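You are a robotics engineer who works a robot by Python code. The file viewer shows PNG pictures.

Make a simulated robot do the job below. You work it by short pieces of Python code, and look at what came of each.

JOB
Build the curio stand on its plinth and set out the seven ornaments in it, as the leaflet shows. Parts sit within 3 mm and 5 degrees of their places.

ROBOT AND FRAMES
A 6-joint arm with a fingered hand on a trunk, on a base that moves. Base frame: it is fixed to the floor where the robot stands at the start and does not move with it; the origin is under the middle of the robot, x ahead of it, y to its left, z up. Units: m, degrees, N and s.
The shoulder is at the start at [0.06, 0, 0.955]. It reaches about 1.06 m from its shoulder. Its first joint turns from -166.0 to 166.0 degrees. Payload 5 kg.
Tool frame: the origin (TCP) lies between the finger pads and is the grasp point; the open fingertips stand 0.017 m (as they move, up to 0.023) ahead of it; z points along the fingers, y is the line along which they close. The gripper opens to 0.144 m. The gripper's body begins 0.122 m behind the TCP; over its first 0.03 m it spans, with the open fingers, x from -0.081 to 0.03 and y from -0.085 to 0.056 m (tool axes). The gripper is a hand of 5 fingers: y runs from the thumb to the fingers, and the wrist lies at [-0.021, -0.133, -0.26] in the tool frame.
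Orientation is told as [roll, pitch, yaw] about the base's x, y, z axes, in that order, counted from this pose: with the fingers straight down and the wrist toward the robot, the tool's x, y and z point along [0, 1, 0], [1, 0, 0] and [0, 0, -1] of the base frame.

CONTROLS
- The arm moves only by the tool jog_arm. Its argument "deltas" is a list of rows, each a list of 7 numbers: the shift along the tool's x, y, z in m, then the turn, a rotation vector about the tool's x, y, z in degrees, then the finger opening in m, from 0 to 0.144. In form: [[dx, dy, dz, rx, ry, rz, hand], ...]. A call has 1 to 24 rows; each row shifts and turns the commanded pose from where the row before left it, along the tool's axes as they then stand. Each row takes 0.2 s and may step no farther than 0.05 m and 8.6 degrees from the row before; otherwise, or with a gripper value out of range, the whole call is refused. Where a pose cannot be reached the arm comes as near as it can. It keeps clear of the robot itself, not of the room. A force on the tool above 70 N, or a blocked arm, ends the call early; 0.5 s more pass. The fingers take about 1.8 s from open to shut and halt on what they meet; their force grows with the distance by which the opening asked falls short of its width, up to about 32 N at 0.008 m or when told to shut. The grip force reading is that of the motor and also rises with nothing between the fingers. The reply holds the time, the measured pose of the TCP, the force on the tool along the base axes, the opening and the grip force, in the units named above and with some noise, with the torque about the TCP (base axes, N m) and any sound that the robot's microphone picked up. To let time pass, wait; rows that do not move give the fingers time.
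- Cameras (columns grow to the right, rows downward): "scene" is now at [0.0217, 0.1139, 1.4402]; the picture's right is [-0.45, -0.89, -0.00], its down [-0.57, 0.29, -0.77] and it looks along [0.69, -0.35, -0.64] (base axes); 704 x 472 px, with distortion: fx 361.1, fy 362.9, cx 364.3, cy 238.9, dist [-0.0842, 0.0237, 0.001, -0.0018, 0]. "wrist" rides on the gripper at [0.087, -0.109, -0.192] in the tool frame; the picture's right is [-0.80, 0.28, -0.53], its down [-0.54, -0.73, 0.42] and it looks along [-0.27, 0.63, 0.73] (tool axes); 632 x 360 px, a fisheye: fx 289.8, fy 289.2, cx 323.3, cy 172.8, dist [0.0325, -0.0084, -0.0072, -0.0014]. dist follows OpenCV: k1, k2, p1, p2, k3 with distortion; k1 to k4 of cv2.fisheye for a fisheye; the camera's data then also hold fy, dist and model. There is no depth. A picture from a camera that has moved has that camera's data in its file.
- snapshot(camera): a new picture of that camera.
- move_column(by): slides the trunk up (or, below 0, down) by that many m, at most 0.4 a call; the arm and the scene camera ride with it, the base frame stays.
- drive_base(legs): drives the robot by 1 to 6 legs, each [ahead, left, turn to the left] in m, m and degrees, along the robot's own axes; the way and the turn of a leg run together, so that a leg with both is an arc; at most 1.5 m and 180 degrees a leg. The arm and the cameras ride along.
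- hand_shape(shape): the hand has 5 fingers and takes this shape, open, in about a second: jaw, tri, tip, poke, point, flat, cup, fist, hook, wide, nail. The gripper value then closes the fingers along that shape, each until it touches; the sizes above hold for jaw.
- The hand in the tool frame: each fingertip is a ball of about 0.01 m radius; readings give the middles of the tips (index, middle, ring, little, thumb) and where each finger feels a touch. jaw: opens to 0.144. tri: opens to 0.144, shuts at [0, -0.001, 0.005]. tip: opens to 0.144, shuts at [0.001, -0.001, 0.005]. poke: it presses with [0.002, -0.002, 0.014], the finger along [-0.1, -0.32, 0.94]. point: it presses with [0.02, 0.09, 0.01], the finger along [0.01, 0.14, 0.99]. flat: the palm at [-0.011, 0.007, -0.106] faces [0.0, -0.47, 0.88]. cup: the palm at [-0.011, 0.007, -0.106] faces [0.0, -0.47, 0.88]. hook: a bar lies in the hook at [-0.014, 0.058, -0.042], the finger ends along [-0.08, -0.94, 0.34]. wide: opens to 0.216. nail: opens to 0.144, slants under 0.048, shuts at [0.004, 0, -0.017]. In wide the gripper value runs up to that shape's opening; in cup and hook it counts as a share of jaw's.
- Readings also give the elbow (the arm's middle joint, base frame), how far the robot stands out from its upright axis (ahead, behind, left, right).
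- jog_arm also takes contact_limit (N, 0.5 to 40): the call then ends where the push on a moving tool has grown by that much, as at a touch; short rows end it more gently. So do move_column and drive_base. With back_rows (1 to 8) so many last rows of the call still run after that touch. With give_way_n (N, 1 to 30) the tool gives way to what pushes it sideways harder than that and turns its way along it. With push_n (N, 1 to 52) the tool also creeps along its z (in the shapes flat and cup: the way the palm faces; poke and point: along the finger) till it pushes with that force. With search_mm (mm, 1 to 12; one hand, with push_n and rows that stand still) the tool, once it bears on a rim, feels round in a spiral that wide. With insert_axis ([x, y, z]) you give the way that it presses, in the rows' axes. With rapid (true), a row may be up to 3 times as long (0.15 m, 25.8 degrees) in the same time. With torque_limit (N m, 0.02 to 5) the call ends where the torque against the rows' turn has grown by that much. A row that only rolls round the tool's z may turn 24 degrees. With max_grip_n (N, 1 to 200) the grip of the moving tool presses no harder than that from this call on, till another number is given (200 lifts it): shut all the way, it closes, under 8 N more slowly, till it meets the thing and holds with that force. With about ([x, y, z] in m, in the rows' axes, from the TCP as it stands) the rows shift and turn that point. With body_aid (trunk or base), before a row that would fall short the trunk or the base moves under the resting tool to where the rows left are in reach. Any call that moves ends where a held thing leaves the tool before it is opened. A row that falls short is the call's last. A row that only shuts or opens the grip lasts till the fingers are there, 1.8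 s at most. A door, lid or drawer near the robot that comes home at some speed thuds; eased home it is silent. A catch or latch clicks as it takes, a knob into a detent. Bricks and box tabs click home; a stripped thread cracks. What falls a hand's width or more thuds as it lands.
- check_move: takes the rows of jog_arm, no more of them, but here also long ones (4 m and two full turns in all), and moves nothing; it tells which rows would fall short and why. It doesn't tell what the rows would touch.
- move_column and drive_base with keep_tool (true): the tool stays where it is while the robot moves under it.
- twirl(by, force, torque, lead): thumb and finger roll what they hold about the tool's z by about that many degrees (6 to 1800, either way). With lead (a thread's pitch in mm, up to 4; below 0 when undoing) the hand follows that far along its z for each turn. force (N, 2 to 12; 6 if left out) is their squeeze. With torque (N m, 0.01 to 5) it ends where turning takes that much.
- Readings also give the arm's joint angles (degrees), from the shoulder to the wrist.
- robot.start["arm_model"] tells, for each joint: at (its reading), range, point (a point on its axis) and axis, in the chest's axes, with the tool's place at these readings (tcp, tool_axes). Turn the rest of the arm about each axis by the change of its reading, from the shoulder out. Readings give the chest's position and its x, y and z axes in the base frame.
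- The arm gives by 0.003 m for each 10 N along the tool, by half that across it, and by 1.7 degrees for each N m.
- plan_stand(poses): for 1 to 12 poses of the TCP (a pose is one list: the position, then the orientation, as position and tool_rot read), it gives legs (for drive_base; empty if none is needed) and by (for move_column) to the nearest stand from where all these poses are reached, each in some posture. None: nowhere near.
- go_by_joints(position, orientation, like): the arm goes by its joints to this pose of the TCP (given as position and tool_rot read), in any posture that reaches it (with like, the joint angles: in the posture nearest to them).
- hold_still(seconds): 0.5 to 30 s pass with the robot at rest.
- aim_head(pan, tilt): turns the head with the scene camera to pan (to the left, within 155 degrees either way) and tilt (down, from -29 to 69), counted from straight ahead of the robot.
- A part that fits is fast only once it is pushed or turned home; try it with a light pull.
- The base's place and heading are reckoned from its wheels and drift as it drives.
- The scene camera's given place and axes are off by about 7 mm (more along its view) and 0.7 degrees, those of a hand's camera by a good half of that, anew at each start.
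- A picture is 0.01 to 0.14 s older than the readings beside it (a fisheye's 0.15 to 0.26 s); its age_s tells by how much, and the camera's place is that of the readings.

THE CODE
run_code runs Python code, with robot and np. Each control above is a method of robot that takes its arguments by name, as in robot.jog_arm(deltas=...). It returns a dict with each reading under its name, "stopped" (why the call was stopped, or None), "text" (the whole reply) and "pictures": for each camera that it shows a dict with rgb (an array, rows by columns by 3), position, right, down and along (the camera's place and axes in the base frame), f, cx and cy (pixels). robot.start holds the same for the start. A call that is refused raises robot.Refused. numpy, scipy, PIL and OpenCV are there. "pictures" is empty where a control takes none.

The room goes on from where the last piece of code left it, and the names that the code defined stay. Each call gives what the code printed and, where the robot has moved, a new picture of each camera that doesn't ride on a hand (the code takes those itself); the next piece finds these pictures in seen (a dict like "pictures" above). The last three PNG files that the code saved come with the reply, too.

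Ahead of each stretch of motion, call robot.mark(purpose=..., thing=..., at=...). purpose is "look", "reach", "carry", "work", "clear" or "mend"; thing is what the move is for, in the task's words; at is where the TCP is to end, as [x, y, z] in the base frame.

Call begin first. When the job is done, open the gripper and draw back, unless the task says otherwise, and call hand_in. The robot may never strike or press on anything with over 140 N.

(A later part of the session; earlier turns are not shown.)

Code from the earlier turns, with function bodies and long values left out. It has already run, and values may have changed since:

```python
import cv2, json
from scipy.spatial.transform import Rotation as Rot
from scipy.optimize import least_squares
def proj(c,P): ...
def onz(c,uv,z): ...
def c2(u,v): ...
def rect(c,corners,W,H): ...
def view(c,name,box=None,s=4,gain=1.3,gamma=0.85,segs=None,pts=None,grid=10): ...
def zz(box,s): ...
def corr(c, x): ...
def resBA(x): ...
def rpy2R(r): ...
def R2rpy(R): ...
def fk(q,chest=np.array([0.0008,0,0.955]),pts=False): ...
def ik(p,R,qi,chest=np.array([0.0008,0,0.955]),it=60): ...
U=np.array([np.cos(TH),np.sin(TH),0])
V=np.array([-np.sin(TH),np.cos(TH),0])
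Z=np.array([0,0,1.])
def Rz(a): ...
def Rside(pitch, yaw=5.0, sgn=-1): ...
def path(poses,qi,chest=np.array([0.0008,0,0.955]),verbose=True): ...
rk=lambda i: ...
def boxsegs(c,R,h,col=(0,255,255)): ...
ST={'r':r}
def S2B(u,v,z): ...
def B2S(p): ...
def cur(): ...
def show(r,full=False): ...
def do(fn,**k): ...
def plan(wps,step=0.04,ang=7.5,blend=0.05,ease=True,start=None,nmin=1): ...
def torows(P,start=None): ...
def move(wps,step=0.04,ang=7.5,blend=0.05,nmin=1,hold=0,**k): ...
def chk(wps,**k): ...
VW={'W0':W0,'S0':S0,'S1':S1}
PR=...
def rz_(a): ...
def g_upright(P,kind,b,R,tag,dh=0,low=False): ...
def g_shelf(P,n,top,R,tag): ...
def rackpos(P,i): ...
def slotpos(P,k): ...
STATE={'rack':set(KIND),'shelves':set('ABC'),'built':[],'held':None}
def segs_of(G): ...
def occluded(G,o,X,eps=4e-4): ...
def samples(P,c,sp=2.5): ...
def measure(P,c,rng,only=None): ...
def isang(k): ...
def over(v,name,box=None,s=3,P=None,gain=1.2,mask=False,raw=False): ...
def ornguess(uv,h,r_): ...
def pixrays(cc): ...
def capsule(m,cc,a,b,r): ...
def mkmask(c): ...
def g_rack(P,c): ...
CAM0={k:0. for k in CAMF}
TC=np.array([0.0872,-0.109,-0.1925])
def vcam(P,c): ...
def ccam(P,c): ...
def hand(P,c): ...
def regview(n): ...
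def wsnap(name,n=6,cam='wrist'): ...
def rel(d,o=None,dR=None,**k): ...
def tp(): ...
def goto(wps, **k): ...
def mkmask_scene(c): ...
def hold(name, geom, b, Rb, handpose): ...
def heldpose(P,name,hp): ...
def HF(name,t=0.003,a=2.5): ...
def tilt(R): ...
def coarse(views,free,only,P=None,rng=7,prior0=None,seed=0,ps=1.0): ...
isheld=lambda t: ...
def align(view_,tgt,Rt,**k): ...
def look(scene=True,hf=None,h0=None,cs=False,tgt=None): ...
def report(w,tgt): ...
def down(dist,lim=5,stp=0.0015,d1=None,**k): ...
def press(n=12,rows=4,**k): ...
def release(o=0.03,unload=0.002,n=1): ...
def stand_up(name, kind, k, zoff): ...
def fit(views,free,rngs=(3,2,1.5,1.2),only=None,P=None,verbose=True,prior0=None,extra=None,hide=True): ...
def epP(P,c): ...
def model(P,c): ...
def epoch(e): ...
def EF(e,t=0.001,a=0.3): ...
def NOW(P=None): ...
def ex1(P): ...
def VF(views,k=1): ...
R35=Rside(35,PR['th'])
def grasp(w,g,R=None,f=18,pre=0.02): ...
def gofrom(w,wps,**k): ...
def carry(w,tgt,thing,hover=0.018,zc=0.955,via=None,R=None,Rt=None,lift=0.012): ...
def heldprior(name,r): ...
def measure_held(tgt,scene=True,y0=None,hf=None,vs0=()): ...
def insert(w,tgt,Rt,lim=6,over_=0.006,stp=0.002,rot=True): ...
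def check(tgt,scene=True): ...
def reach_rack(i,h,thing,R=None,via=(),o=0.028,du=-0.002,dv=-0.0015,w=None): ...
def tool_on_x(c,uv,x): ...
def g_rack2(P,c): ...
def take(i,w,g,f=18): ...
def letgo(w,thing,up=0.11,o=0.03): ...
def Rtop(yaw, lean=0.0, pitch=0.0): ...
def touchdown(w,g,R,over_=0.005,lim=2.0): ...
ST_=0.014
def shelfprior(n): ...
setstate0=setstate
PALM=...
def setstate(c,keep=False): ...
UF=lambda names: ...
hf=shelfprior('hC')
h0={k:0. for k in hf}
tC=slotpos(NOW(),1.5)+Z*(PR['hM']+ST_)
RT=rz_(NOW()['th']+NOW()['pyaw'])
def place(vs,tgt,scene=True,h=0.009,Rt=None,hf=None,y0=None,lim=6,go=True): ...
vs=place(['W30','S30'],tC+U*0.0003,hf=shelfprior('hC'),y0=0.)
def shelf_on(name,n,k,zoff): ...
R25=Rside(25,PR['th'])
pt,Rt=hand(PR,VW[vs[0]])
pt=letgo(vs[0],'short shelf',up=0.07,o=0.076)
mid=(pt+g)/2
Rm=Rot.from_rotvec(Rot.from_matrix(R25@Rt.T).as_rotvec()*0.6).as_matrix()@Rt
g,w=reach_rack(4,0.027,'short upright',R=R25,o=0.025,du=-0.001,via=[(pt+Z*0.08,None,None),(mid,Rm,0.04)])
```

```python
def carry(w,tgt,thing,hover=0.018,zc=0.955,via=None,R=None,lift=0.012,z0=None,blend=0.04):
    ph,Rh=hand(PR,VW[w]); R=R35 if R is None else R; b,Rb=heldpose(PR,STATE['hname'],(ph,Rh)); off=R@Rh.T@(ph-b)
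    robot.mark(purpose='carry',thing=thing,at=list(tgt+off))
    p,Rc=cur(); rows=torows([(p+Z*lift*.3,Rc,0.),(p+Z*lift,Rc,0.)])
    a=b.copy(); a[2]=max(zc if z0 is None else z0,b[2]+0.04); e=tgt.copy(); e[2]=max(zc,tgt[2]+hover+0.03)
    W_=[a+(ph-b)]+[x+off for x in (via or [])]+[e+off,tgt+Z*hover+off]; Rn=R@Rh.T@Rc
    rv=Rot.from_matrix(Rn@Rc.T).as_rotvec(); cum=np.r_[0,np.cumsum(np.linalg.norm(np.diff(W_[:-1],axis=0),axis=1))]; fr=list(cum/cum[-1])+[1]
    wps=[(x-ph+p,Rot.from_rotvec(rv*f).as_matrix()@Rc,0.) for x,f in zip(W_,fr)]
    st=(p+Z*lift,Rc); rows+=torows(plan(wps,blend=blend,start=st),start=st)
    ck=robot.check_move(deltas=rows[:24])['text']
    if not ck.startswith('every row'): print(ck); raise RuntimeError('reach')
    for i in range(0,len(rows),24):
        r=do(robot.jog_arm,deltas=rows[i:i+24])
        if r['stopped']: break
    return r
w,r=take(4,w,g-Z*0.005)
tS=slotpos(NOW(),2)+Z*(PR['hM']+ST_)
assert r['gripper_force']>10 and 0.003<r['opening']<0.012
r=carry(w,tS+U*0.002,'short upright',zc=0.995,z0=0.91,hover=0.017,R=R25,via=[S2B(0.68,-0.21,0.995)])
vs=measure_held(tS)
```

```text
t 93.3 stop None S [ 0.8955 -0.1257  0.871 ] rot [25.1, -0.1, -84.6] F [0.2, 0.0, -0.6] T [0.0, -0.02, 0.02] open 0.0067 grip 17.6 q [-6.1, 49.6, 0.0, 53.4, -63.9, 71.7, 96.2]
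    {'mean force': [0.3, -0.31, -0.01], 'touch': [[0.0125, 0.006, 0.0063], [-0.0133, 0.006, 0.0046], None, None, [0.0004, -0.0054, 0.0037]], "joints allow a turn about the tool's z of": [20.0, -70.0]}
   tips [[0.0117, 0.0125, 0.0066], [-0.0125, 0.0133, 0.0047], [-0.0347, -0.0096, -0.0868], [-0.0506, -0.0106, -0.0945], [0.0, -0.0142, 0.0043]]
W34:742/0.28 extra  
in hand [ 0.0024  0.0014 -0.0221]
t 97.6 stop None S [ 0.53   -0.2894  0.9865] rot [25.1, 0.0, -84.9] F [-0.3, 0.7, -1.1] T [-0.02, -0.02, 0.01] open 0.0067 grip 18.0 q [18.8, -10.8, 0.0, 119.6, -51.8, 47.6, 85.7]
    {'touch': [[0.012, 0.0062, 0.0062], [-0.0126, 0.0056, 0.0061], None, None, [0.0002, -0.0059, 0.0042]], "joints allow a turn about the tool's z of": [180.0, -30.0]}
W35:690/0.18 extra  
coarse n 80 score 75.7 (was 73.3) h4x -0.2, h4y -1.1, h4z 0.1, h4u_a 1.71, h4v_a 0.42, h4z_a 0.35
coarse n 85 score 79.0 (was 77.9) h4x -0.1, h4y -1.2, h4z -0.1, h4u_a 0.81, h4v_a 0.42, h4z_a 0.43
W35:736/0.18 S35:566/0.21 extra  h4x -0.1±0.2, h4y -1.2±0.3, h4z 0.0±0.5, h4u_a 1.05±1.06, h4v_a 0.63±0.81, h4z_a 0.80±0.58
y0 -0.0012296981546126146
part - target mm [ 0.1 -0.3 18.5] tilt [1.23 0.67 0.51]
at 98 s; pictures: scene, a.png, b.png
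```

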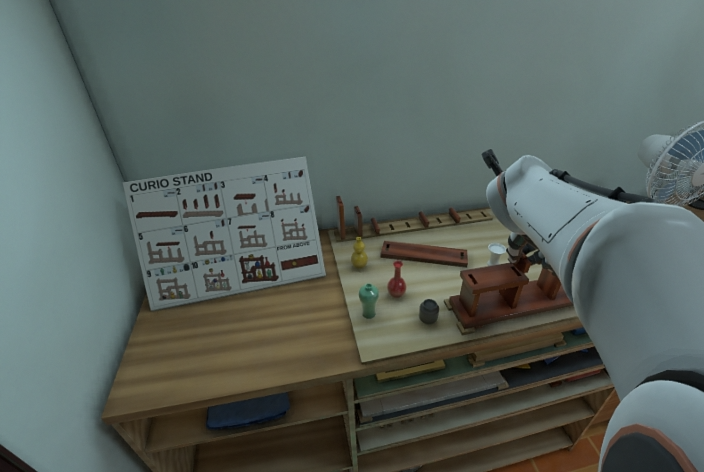

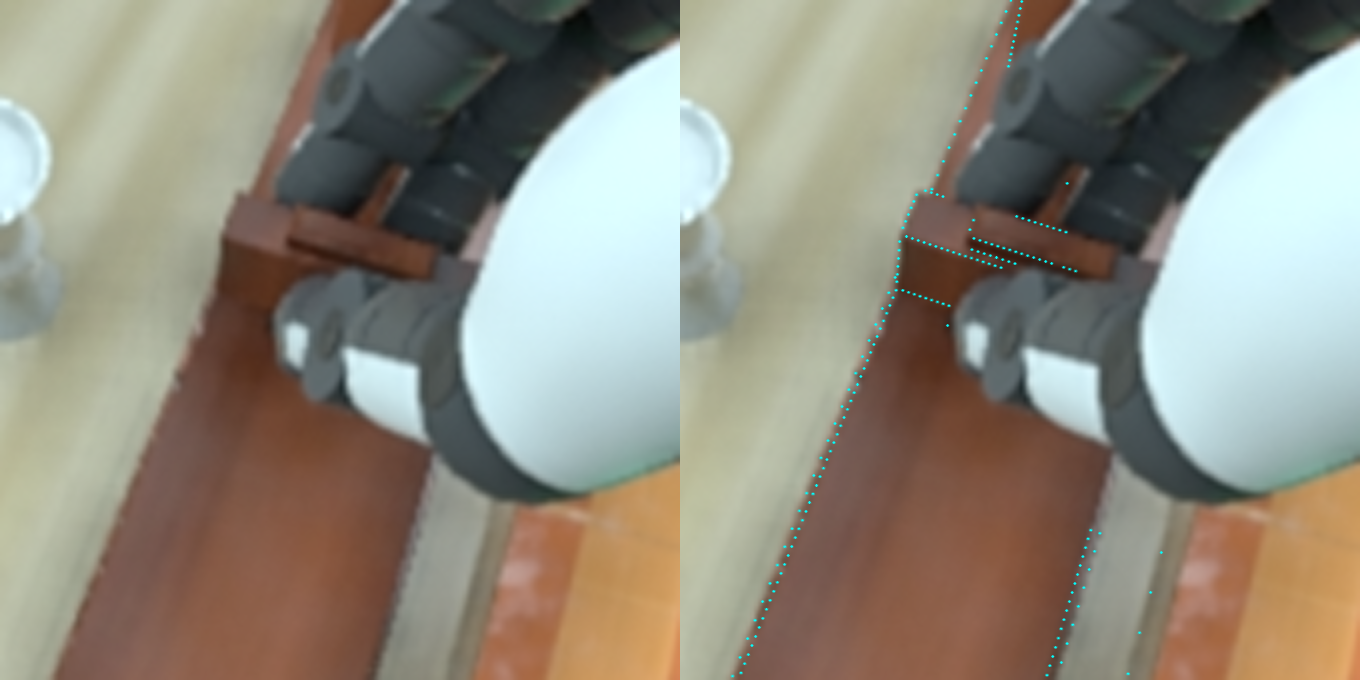

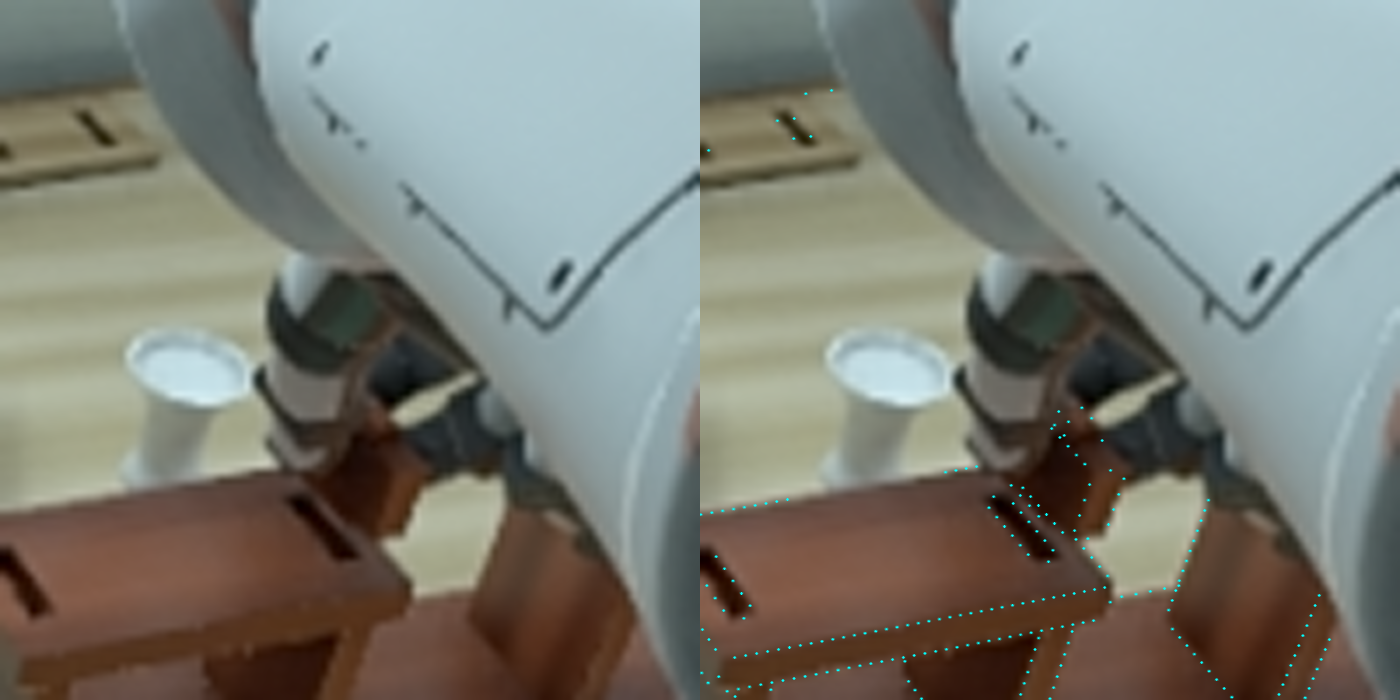

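```python
n='h4'; hf={n+'x':.001,n+'y':.001,n+'z':.0007,n+'u_a':1.5,n+'v_a':1.2,n+'z_a':0.8}; h0={k:0. for k in hf}; h0[n+'y']=-0.0012
fit(vs,{**hf,**VF(vs[:1]),'SCx':.0007,'SCy':.0007,'SCdz':.001,'SCz_a':.3},rngs=(1.2,1,1),prior0={**CAM0,**h0})
def onshelf(name,k,z):
    P=NOW(); return slotpos(P,k)+RT@np.array([P[name+'x'],P[name+'y'],z+P[name+'dz']])
tS=onshelf('SC',2,PR['hM']+ST_); report(vs[0],tS)
r=insert(vs[0],tS,RT,stp=0.0025); vs=check(tS)
```

```text
W35:734/0.17 S35:565/0.19 extra  h4x -0.1±0.2, h4y -1.3±0.3, h4z 0.0±0.5, h4u_a 0.75±0.97, h4v_a 0.57±0.81, h4z_a 0.76±0.58, SCx -0.3±0.2, SCy 0.2±0.2, SCdz 0.8±0.3, SCz_a 0.06±0.18
part - target mm [ 0.4 -0.5 17.7] tilt [0.92 0.61 0.46]
t 99.9 stop stopped in row 9: the force on the tool changed by as much as was asked; the commanded pose now lies on the row's line, as far along as the tool got S [ 0.5302 -0.2863  0.976 ] rot [25.6, -0.7, -85.5] F [-0.4, 0.6, 1.8] T [-0.01, 0.0, 0.0] open 0.0063 grip 18.8 q [18.0, -10.8, 0.0, 121.5, -54.5, 46.3, 90.3]
    {'touch': [[0.0115, 0.0055, 0.0056], [-0.0124, 0.0054, 0.0049], None, None, [0.0003, -0.0061, 0.0038]], "joints allow a turn about the tool's z of": [180.0, -30.0], 'stopped in row 9': "the force on the tool changed by as much as was asked; the commanded pose now lies on the row's line, as far along as the tool got"}
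    moved [  0.2   3.1 -10.5] to go was 17.7
W36:726/0.19 extra  
part - target mm [1.1 1.3 6.3] tilt [ 0.29  0.04 -0.02]
at 100 s; pictures: scene, a.png, b.png
```

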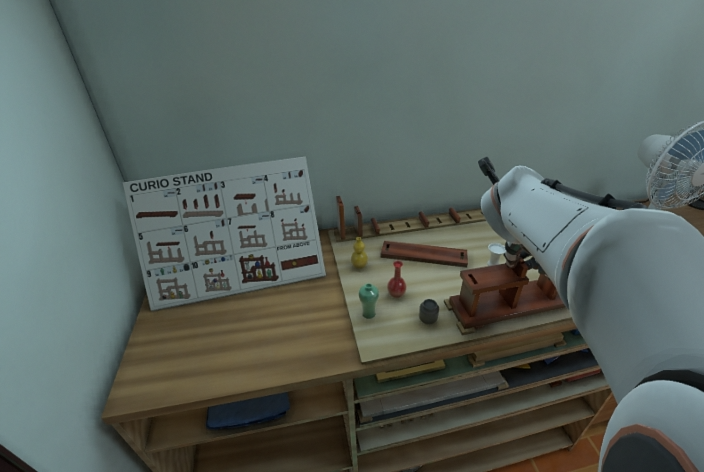

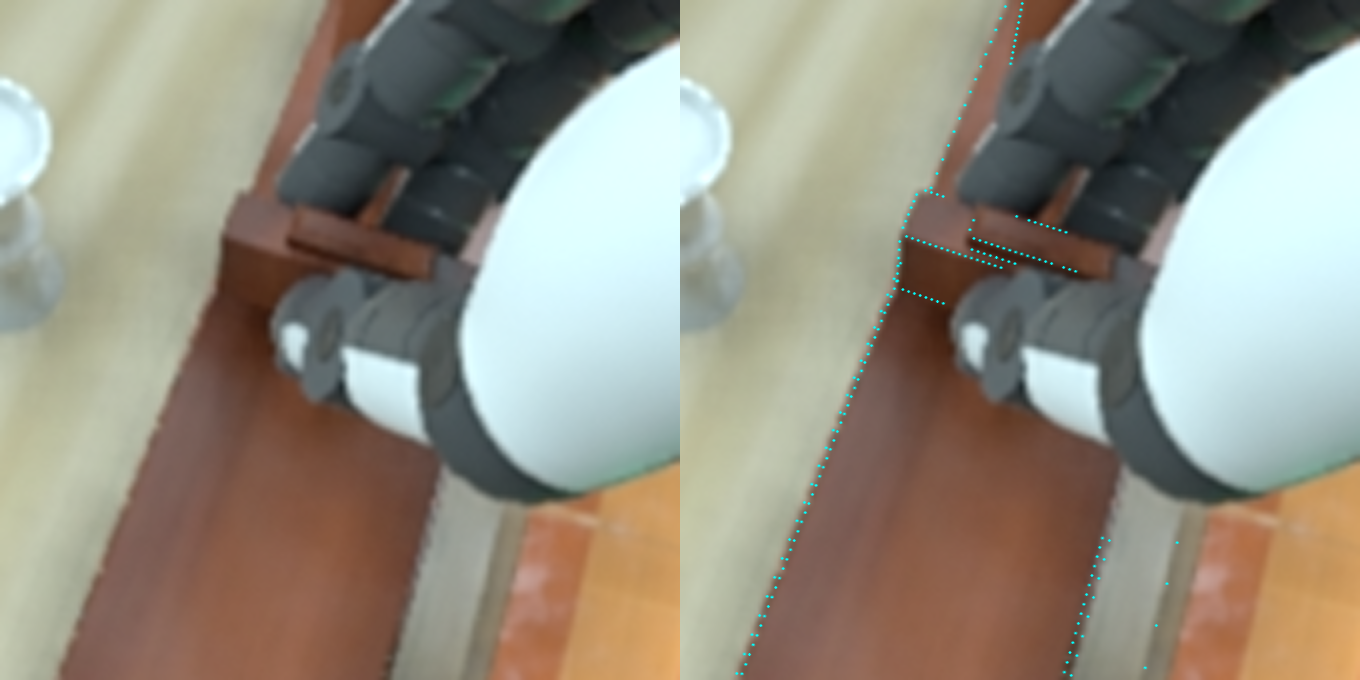

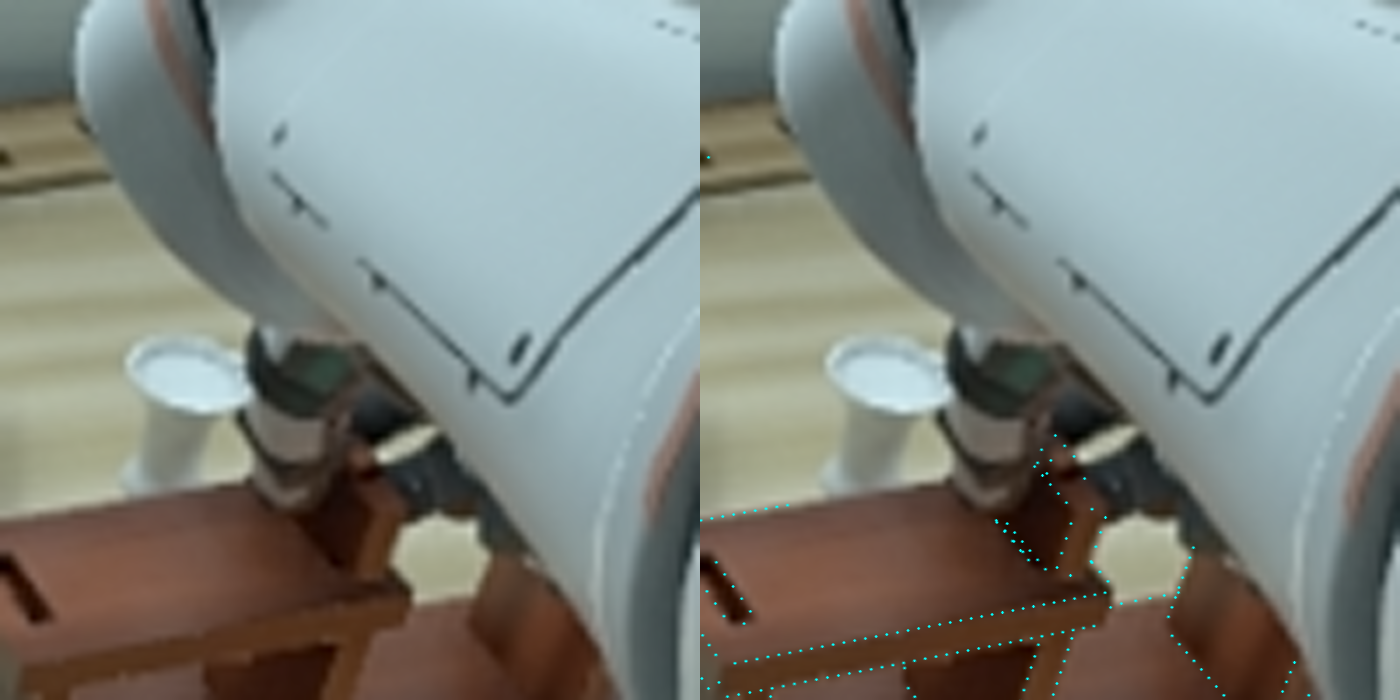

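```python
def retry(w,tgt,lim=5,gain=1.0,up=0.0008):
    hp=hand(PR,VW[w]); b,Rb=heldpose(PR,STATE['hname'],hp); p,R=cur(); d=(tgt-b)*gain; h=b[2]-tgt[2]; d[2]=0; n=int(np.ceil((h+0.006)/0.002))
    P_=[(p+d+Z*up,R,ST['o'])]+[(p+d-Z*(h+0.006)*i/n,R,ST['o']) for i in range(1,n+1)]
    r=do(robot.jog_arm,deltas=torows(P_),contact_limit=lim); print('    moved',np.round(B2S(cur()[0]-p)*1e3,1),'to go was',round(h*1e3,1)); return r
r=retry(vs[0],tS); vs=check(tS)
```

```text
t 101.3 stop stopped in row 4: the force on the tool changed by as much as was asked; the commanded pose now lies on the row's line, as far along as the tool got S [ 0.5292 -0.2886  0.9751] rot [25.5, -0.6, -85.6] F [-0.3, 0.3, 0.3] T [-0.05, -0.01, -0.04] open 0.0064 grip 18.1 q [18.3, -10.7, 0.0, 121.6, -54.4, 46.0, 90.2]
    {'touch': [[0.0121, 0.0066, 0.0058], [-0.0121, 0.0061, 0.0049], None, None, [0.0002, -0.0061, 0.0048]], "joints allow a turn about the tool's z of": [180.0, -30.0], 'stopped in row 4': "the force on the tool changed by as much as was asked; the commanded pose now lies on the row's line, as far along as the tool got"}
    moved [-1.  -2.3 -0.9] to go was 6.3
W37:731/0.19 extra  
part - target mm [ 0.1 -0.3  5.2] tilt [ 0.34  0.12 -0.05]
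at 101 s; pictures: scene, a.png, b.png
```

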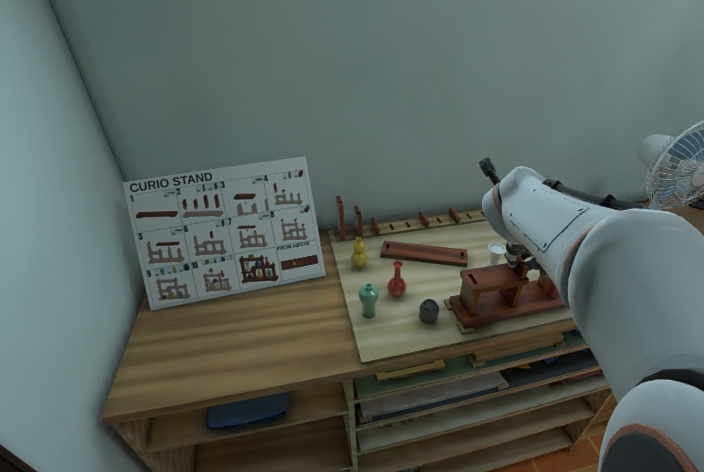

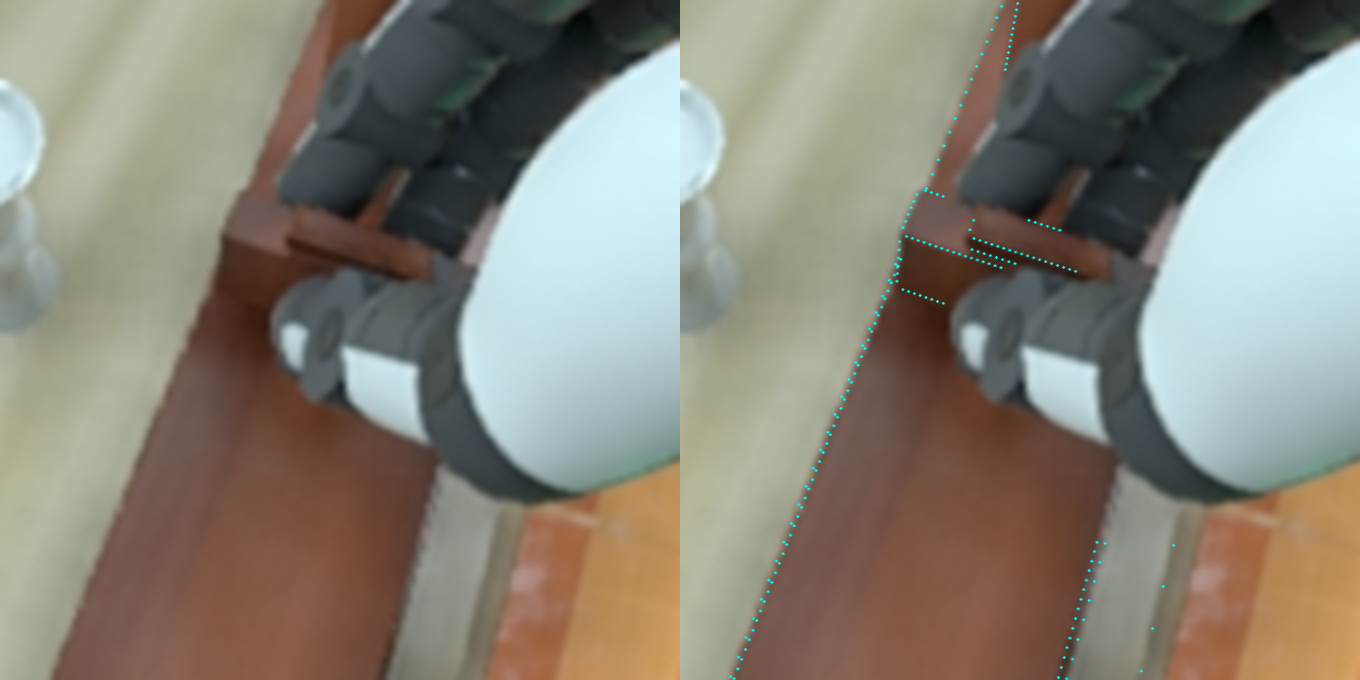

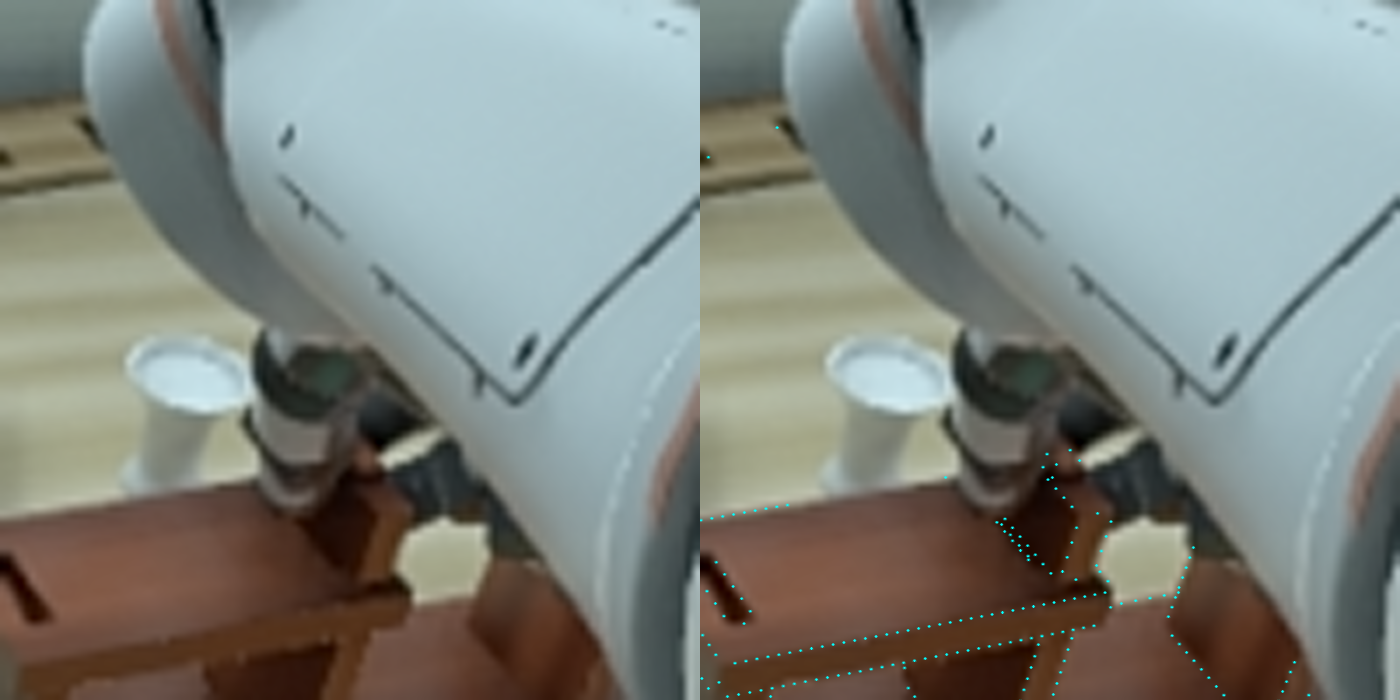

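```python
def slide(steps,n=3):
    p,R=cur(); rows=[[float(x) for x in R.T@S2B(a*1e-3,b*1e-3,0)]+[0,0,0,ST['o']] for a,b in steps]
    r=do(robot.jog_arm,deltas=rows,push_n=n,insert_axis=[float(x) for x in R.T@-Z]); print('    moved',np.round(B2S(cur()[0]-p)*1e3,1)); return r
r=slide([(.4,0),(.4,0),(.4,0),(0,0),(0,0),(0,0),(0,0)]); vs=check(tS)
```

```text
t 103.1 stop None S [ 0.5321 -0.2882  0.9704] rot [25.5, -0.8, -85.5] F [-0.8, -0.6, 3.5] T [-0.05, 0.08, -0.01] open 0.0069 grip 17.9 q [18.2, -10.3, 0.0, 122.0, -55.1, 45.3, 91.5]
    {'mean force': [-0.06, -0.33, 1.33], 'touch': [[0.012, 0.0056, 0.005], [-0.0143, 0.0069, 0.0075], None, None, [-0.0004, -0.0063, 0.0047]], "joints allow a turn about the tool's z of": [180.0, -30.0]}
    moved [ 2.9  0.4 -4.7]
W38:733/0.20 extra  
part - target mm [ 1.1 -0.4 -0. ] tilt [0.21 0.06 0.02]
at 103 s; pictures: scene, a.png, b.png
```

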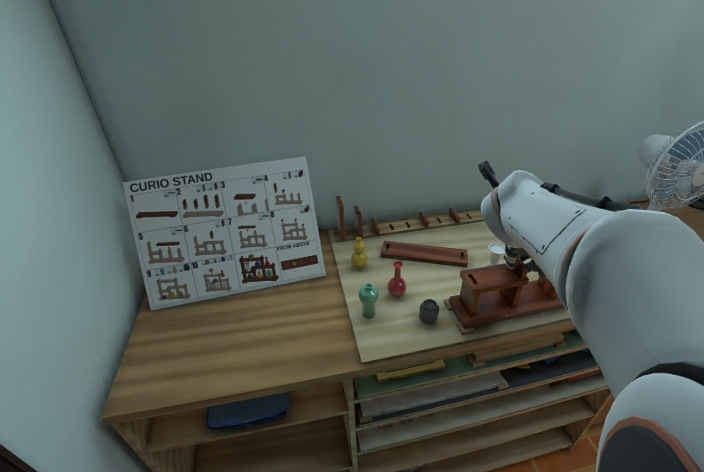

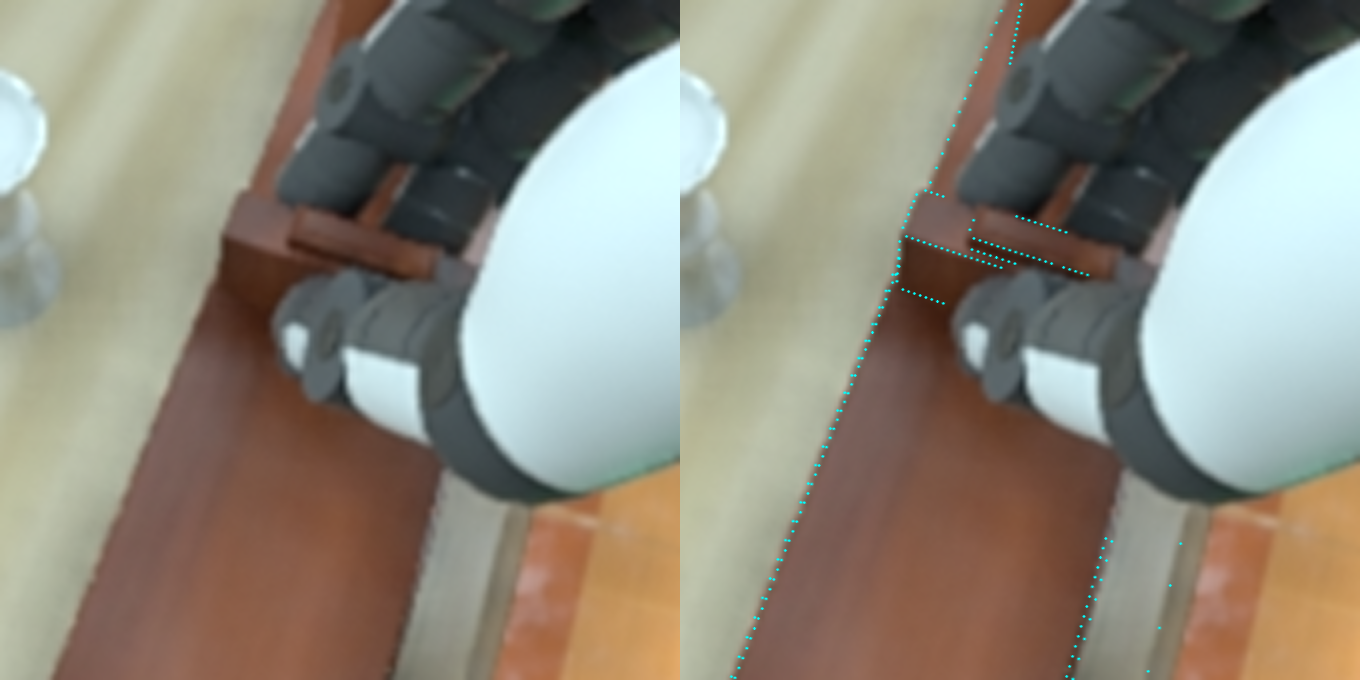

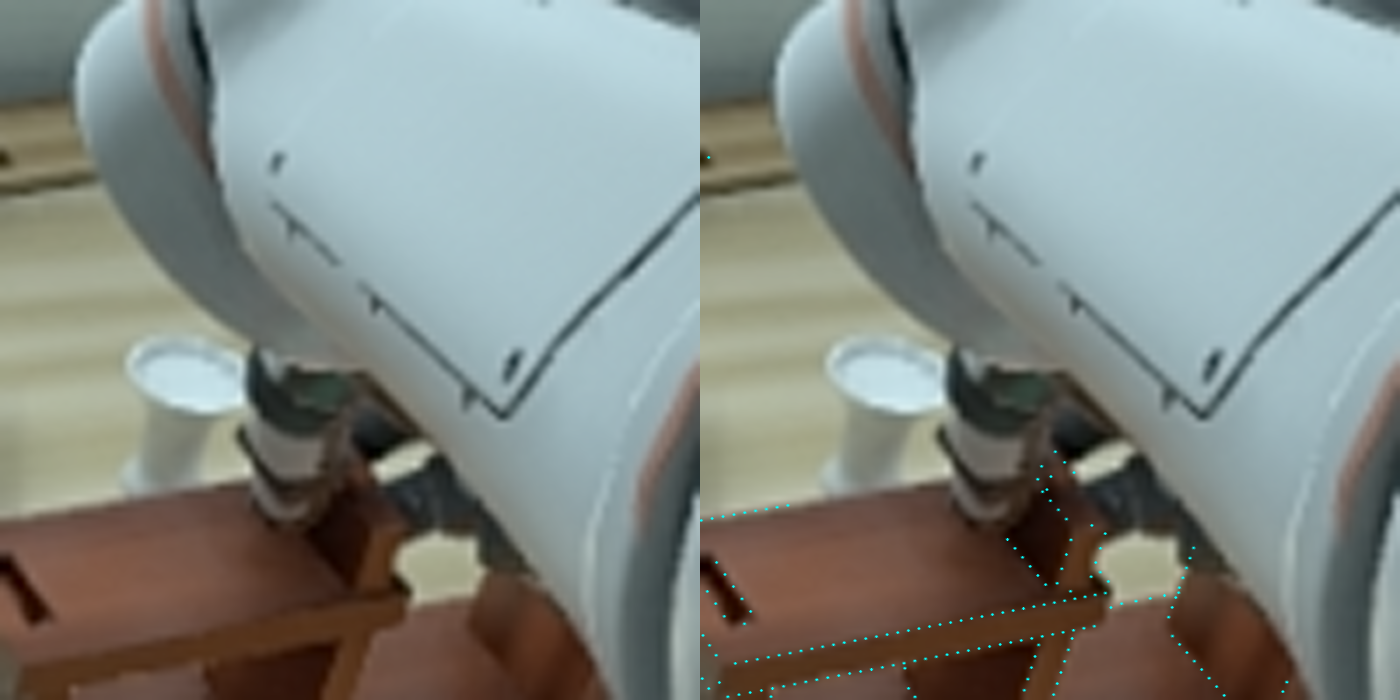

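```python
cc=ccam(PR,VW['S1']); cn=np.array([c2(246,364),c2(611,313),c2(651,551),c2(302,620)])
BR_,BL_=onz(cc,cn[2:],0.836); e=(BR_-BL_)/np.linalg.norm(BR_-BL_); nrm=np.cross(Z,e)
f=lambda x:(proj(cc,[BL_+x[0]*nrm+x[1]*Z,BR_+x[0]*nrm+x[1]*Z])-cn[:2]).ravel()
s_=least_squares(f,[0.08,0.2]); print(s_.x,s_.fun)
LEAF=np.array([BL_+s_.x[0]*nrm+s_.x[1]*Z,BR_+s_.x[0]*nrm+s_.x[1]*Z,BR_,BL_]); print(B2S(LEAF))
HP=np.array([[0,-.025,.004,.014],[0,-.04,-.02,.014],[0,-.056,-.065,.018],[0,-.06,-.095,.026],[0,-.06,-.125,.032],[-.045,-.05,-.13,.035],[-.015,-.085,-.185,.042],[-.021,-.133,-.26,.05],[.087,-.109,-.192,.022],[.045,-.11,-.21,.012]])
def leafdist(p,R):
    X=p+HP[:,:3]@R.T; a,b=np.meshgrid(np.linspace(0,1,60),np.linspace(0,1,40)); G=LEAF[3]+a.reshape(-1,1)*(LEAF[2]-LEAF[3])+b.reshape(-1,1)*(LEAF[0]-LEAF[3])
    return np.round((np.linalg.norm(X[:,None]-G,axis=2).min(1)-HP[:,3])*1e3)
g=rackpos(PR,1)+Z*0.09
print(leafdist(g,R35),leafdist(g-U*.035+Z*.075,R35)); print(leafdist(g,R25)); print(leafdist(rackpos(PR,2)+Z*.048,R35)); print(leafdist(rackpos(PR,3)+Z*.018,R25))
```

```text
[0.1502 0.2602] [ 0.0038  0.0742 -0.0401 -0.0743]
[[0.8651 0.5239 1.0962]
 [0.8928 0.1055 1.0962]
 [0.7429 0.0956 0.836 ]
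 [0.7153 0.514  0.836 ]]
[ 85.  59.  12. -11.   2.  24.  48. 108.  37.  75.] [ 39.  21.  30.  47.  68.  89. 116. 176. 120. 149.]
[ 84.  60.  17. -10.  -7.  20.  35.  89.  32.  54.]
[130. 105.  62.  39.  32.  44.  38.  90.  16.  57.]
[176. 152. 115.  94.  82.  88.  56.  64.  47.  59.]
at 103 s; pictures: none, as the robot has not moved
```

```python
for v in ('W33','W34'):
    c=VW[v]; cc=ccam(PR,c); p,R=hand(PR,c); segs=[]
    for y in np.arange(-0.10,-0.009,0.01): segs.append((p+R@[0,y,0.02],p+R@[0,y,-0.16],(255,255,0) if abs(y+0.07)<1e-4 else (0,255,255)))
    for z in np.arange(-0.16,0.021,0.02): segs.append((p+R@[0,-.1,z],p+R@[0,-0.01,z],(255,0,255) if abs(z+0.08)<1e-4 else (0,255,255)))
    view(cc,'a.png' if v=='W33' else 'b.png',(280,160,632,360),4,gain=1.2,segs=segs,grid=0)
def allik(p,R,chest=np.array([0.0008,0,0.955]),n=30):
    out=[]; rg=np.random.default_rng(0)
    for i in range(n):
        q=np.array([-np.degrees(np.arctan2(p[1],p[0])),20,0,90,rg.uniform(-160,160),rg.uniform(-160,160),rg.uniform(-170,170)]); q,e=ik(p,R,q,chest,80)
        if e<1e-3 and not any(np.abs(q-o).max()<2 for o in out): out.append(q)
    return [np.round(o).astype(int).tolist() for o in out]
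tT=onshelf('SC',1,PR['hM']+ST_)
for pt_ in (35,50,60):
    R=Rside(pt_,PR['th'],1); print(pt_,'pick',allik(g,R),'place',allik(tT+Z*0.09,R))
```

```text
35 pick [[3, 52, 0, 41, 24, 79, -144], [3, 52, 0, 41, -112, -79, 81]] place [[38, 3, 0, 99, -98, -105, 61]]
50 pick [[4, 40, 0, 67, 48, 59, -166], [4, 40, 0, 67, -101, -59, 46]] place [[43, -2, 0, 110, 29, 100, 159], [43, -2, 0, 110, -89, -100, 41]]
60 pick [[4, 36, 0, 78, -86, -54, 22]] place [[46, -4, 0, 117, -82, -100, 28], [46, -4, 0, 117, 37, 100, 147]]
at 103 s; pictures: a.png, b.png
```

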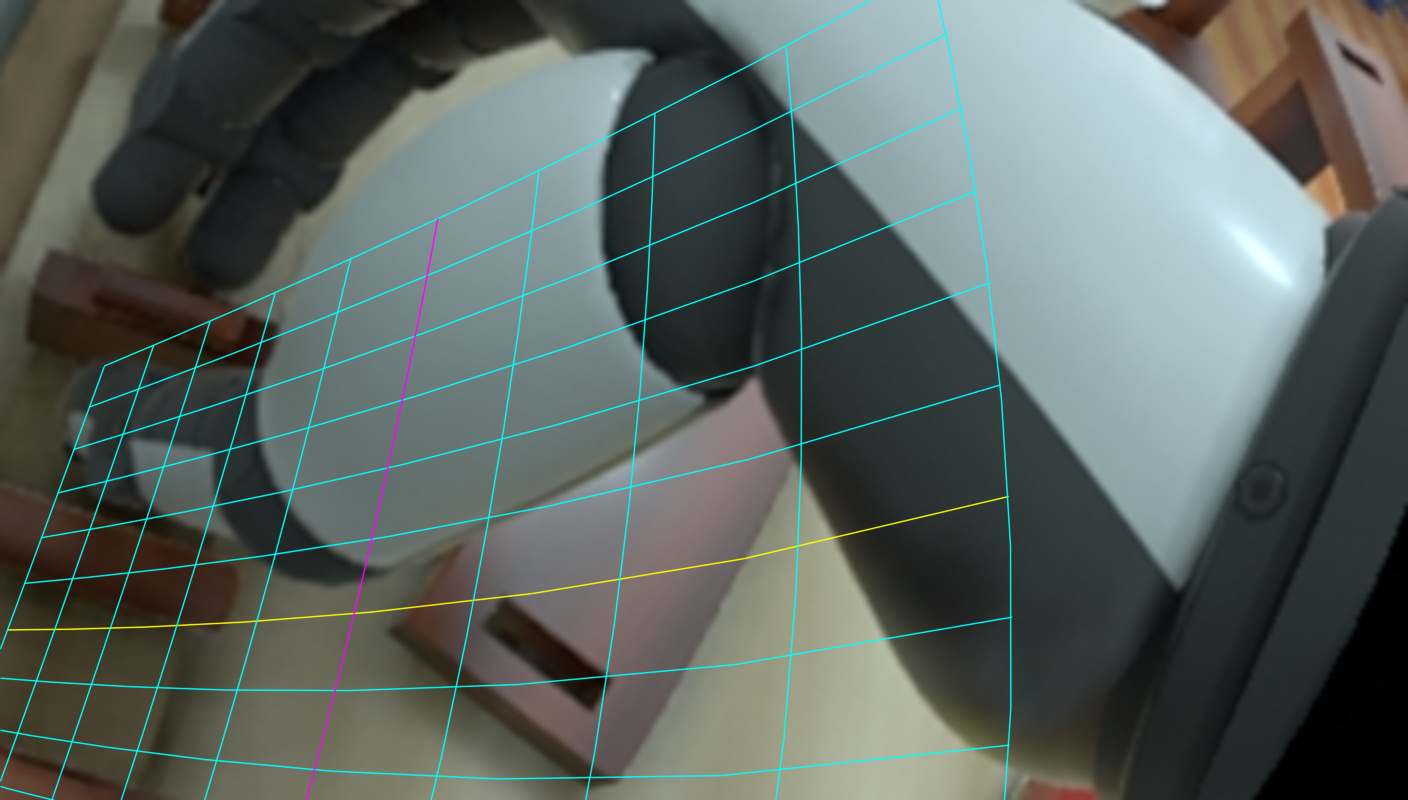

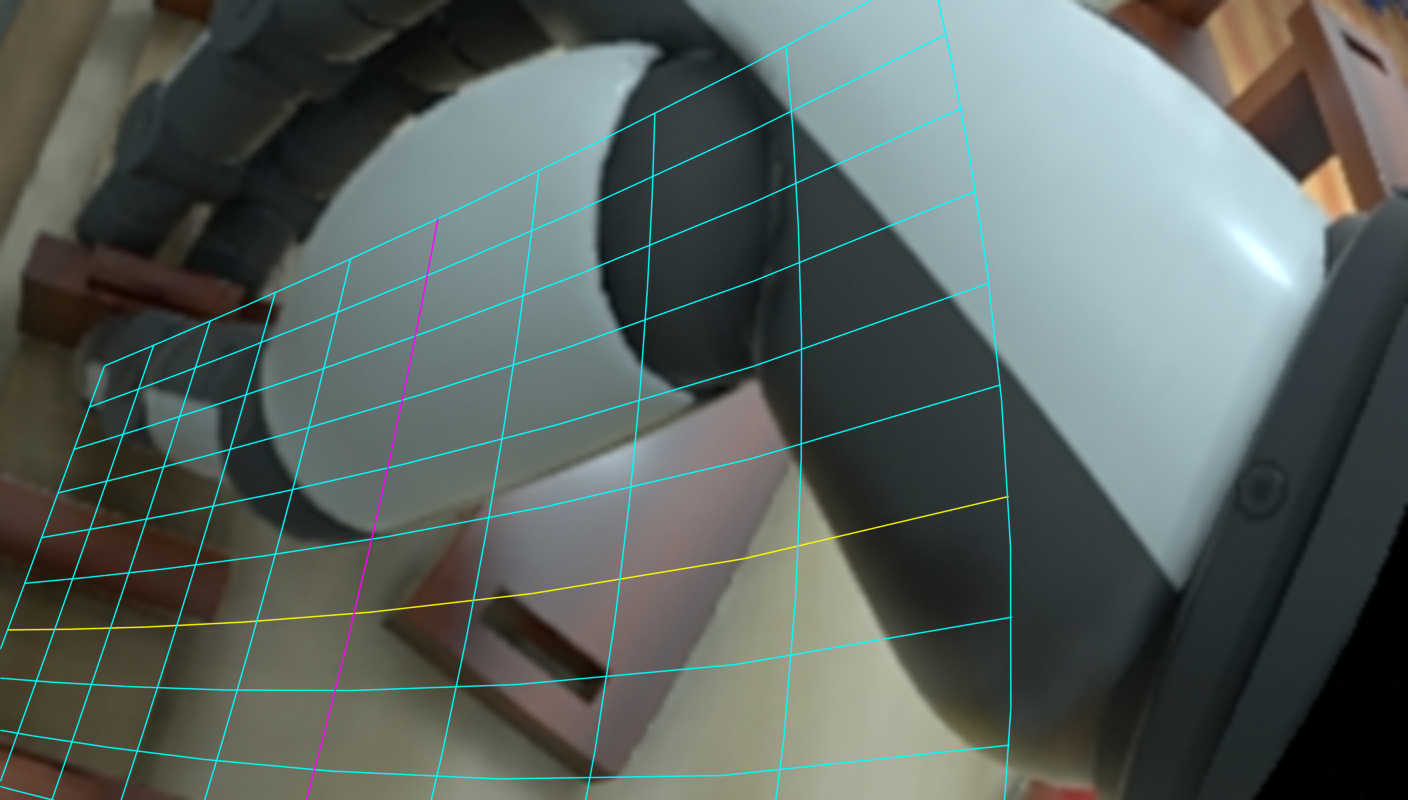

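```python
BIAS=S2B(0.0011,-0.0003,0)
PR['hM']=0.0700; PR['hT']=0.1100; PR['SCdz']=0.0001; PR['hS']=0.026; PR['rz']-=0.0007
pt=letgo(vs[0],'short upright',up=0.06,o=0.026); stand_up('US','S',2,lambda P:P['hM']+ST_); STATE['justtaken']=None
g=rackpos(PR,1)-U*0.002-V*0.002+Z*0.091; pre=g-U*0.025+Z*0.06
robot.mark(purpose='reach',thing='tall upright',at=list(g))
r=goto([(pt+Z*0.07,None,None),(pre+S2B(-0.06,-0.04,0.02),R35,0.024),(pre,R35,0.024)])
vs=look(); w=vs[0]; p,Rh=hand(PR,VW[w]); print('hand - pre',np.round(B2S(p-pre)*1e3,1))
view(ccam(PR,VW[w]),'a.png',(0,100,450,360),3,segs=[(LEAF[i],LEAF[(i+1)%4]) for i in range(3)],grid=0); over(w,'b.png',(200,150,400,360),4)
```

```text
t 104.6 stop None S [ 0.5309 -0.2886  0.969 ] rot [25.5, -0.7, -85.6] F [-0.5, 0.3, 3.3] T [-0.03, -0.01, -0.01] open 0.0285 grip 0.7 q [18.2, -10.2, 0.0, 122.1, -55.2, 45.3, 91.6]
    {'mean force': [-0.04, 0.09, 2.21], 'touch': [None, [-0.0183, 0.0239, 0.0176], None, None, None], "joints allow a turn about the tool's z of": [180.0, -30.0]}
t 109.0 stop None S [0.8694 0.0252 0.9971] rot [35.1, 0.1, -84.8] F [-0.3, 0.4, 0.8] T [-0.01, 0.0, 0.0] open 0.0246 grip 0.0 q [-19.2, 37.9, 0.0, 58.9, -71.4, 80.3, 106.3]
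    {"joints allow a turn about the tool's z of": [20.0, -80.0]}
    err mm [-0.5 -0.5 -0.4] deg [0.05 0.06 0.06]
W39:577/0.36 extra  
hand - pre [-1.   1.1 -2.6]
at 109 s; pictures: scene, a.png, b.png
```

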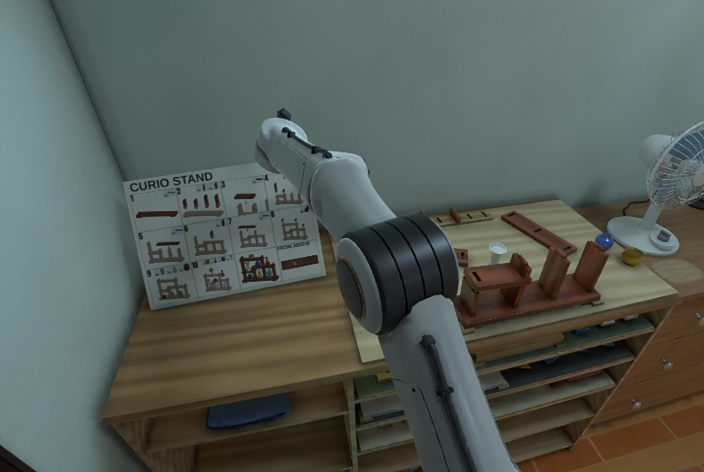

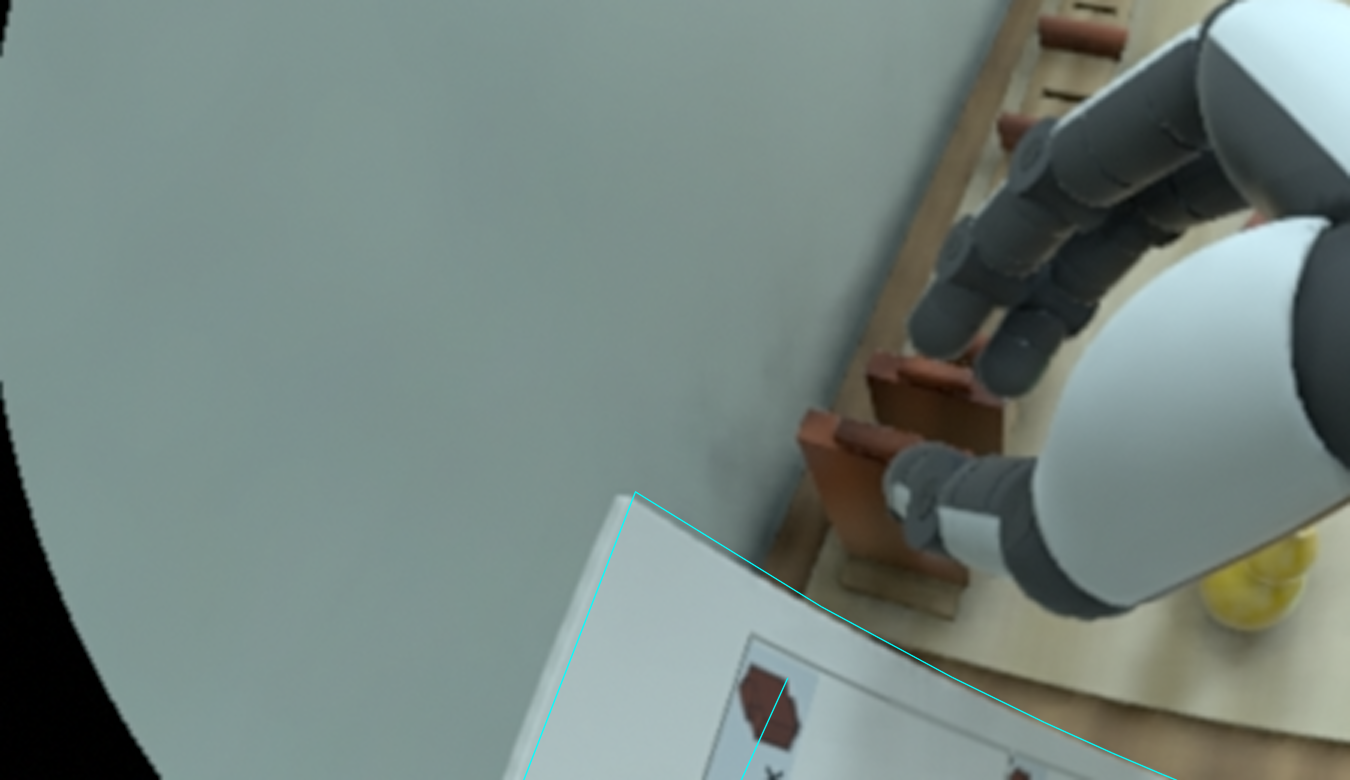

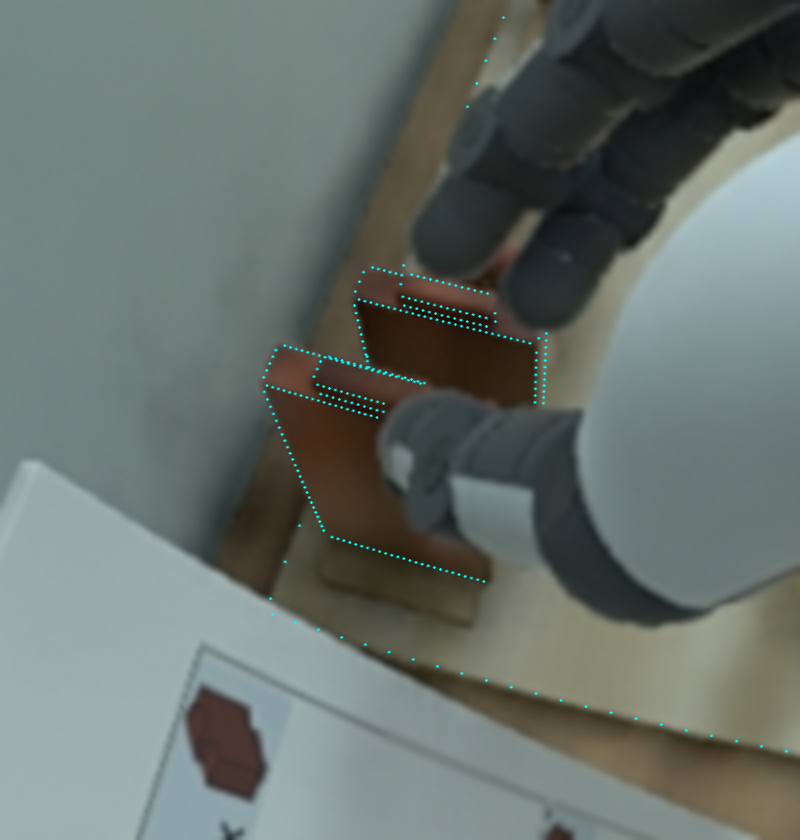

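```python
r=gofrom(w,[(g,R35,0.024)],step=0.012,contact_limit=4)
vs=look(scene=False); w=vs[0]; p,Rh=hand(PR,VW[w]); print('hand - aim',np.round(B2S(p-g)*1e3,1),r.get('touch'))
over(w,'a.png',(200,150,450,360),4)
```

```text
t 112.0 stop None S [0.8953 0.0245 0.9395] rot [35.1, 0.1, -84.8] F [1.2, 0.4, -0.5] T [0.01, 0.01, -0.01] open 0.0247 grip 0.1 q [-18.7, 44.3, 0.0, 56.5, -71.3, 76.5, 110.5]
    {"joints allow a turn about the tool's z of": [20.0, -80.0]}
    err mm [-0.1  0.3 -0.2] deg [ 0.14  0.05 -0.06]
W40:632/0.37 extra  
hand - aim [-0.7 -0.9  0.8] None
at 112 s; pictures: scene, a.png
```

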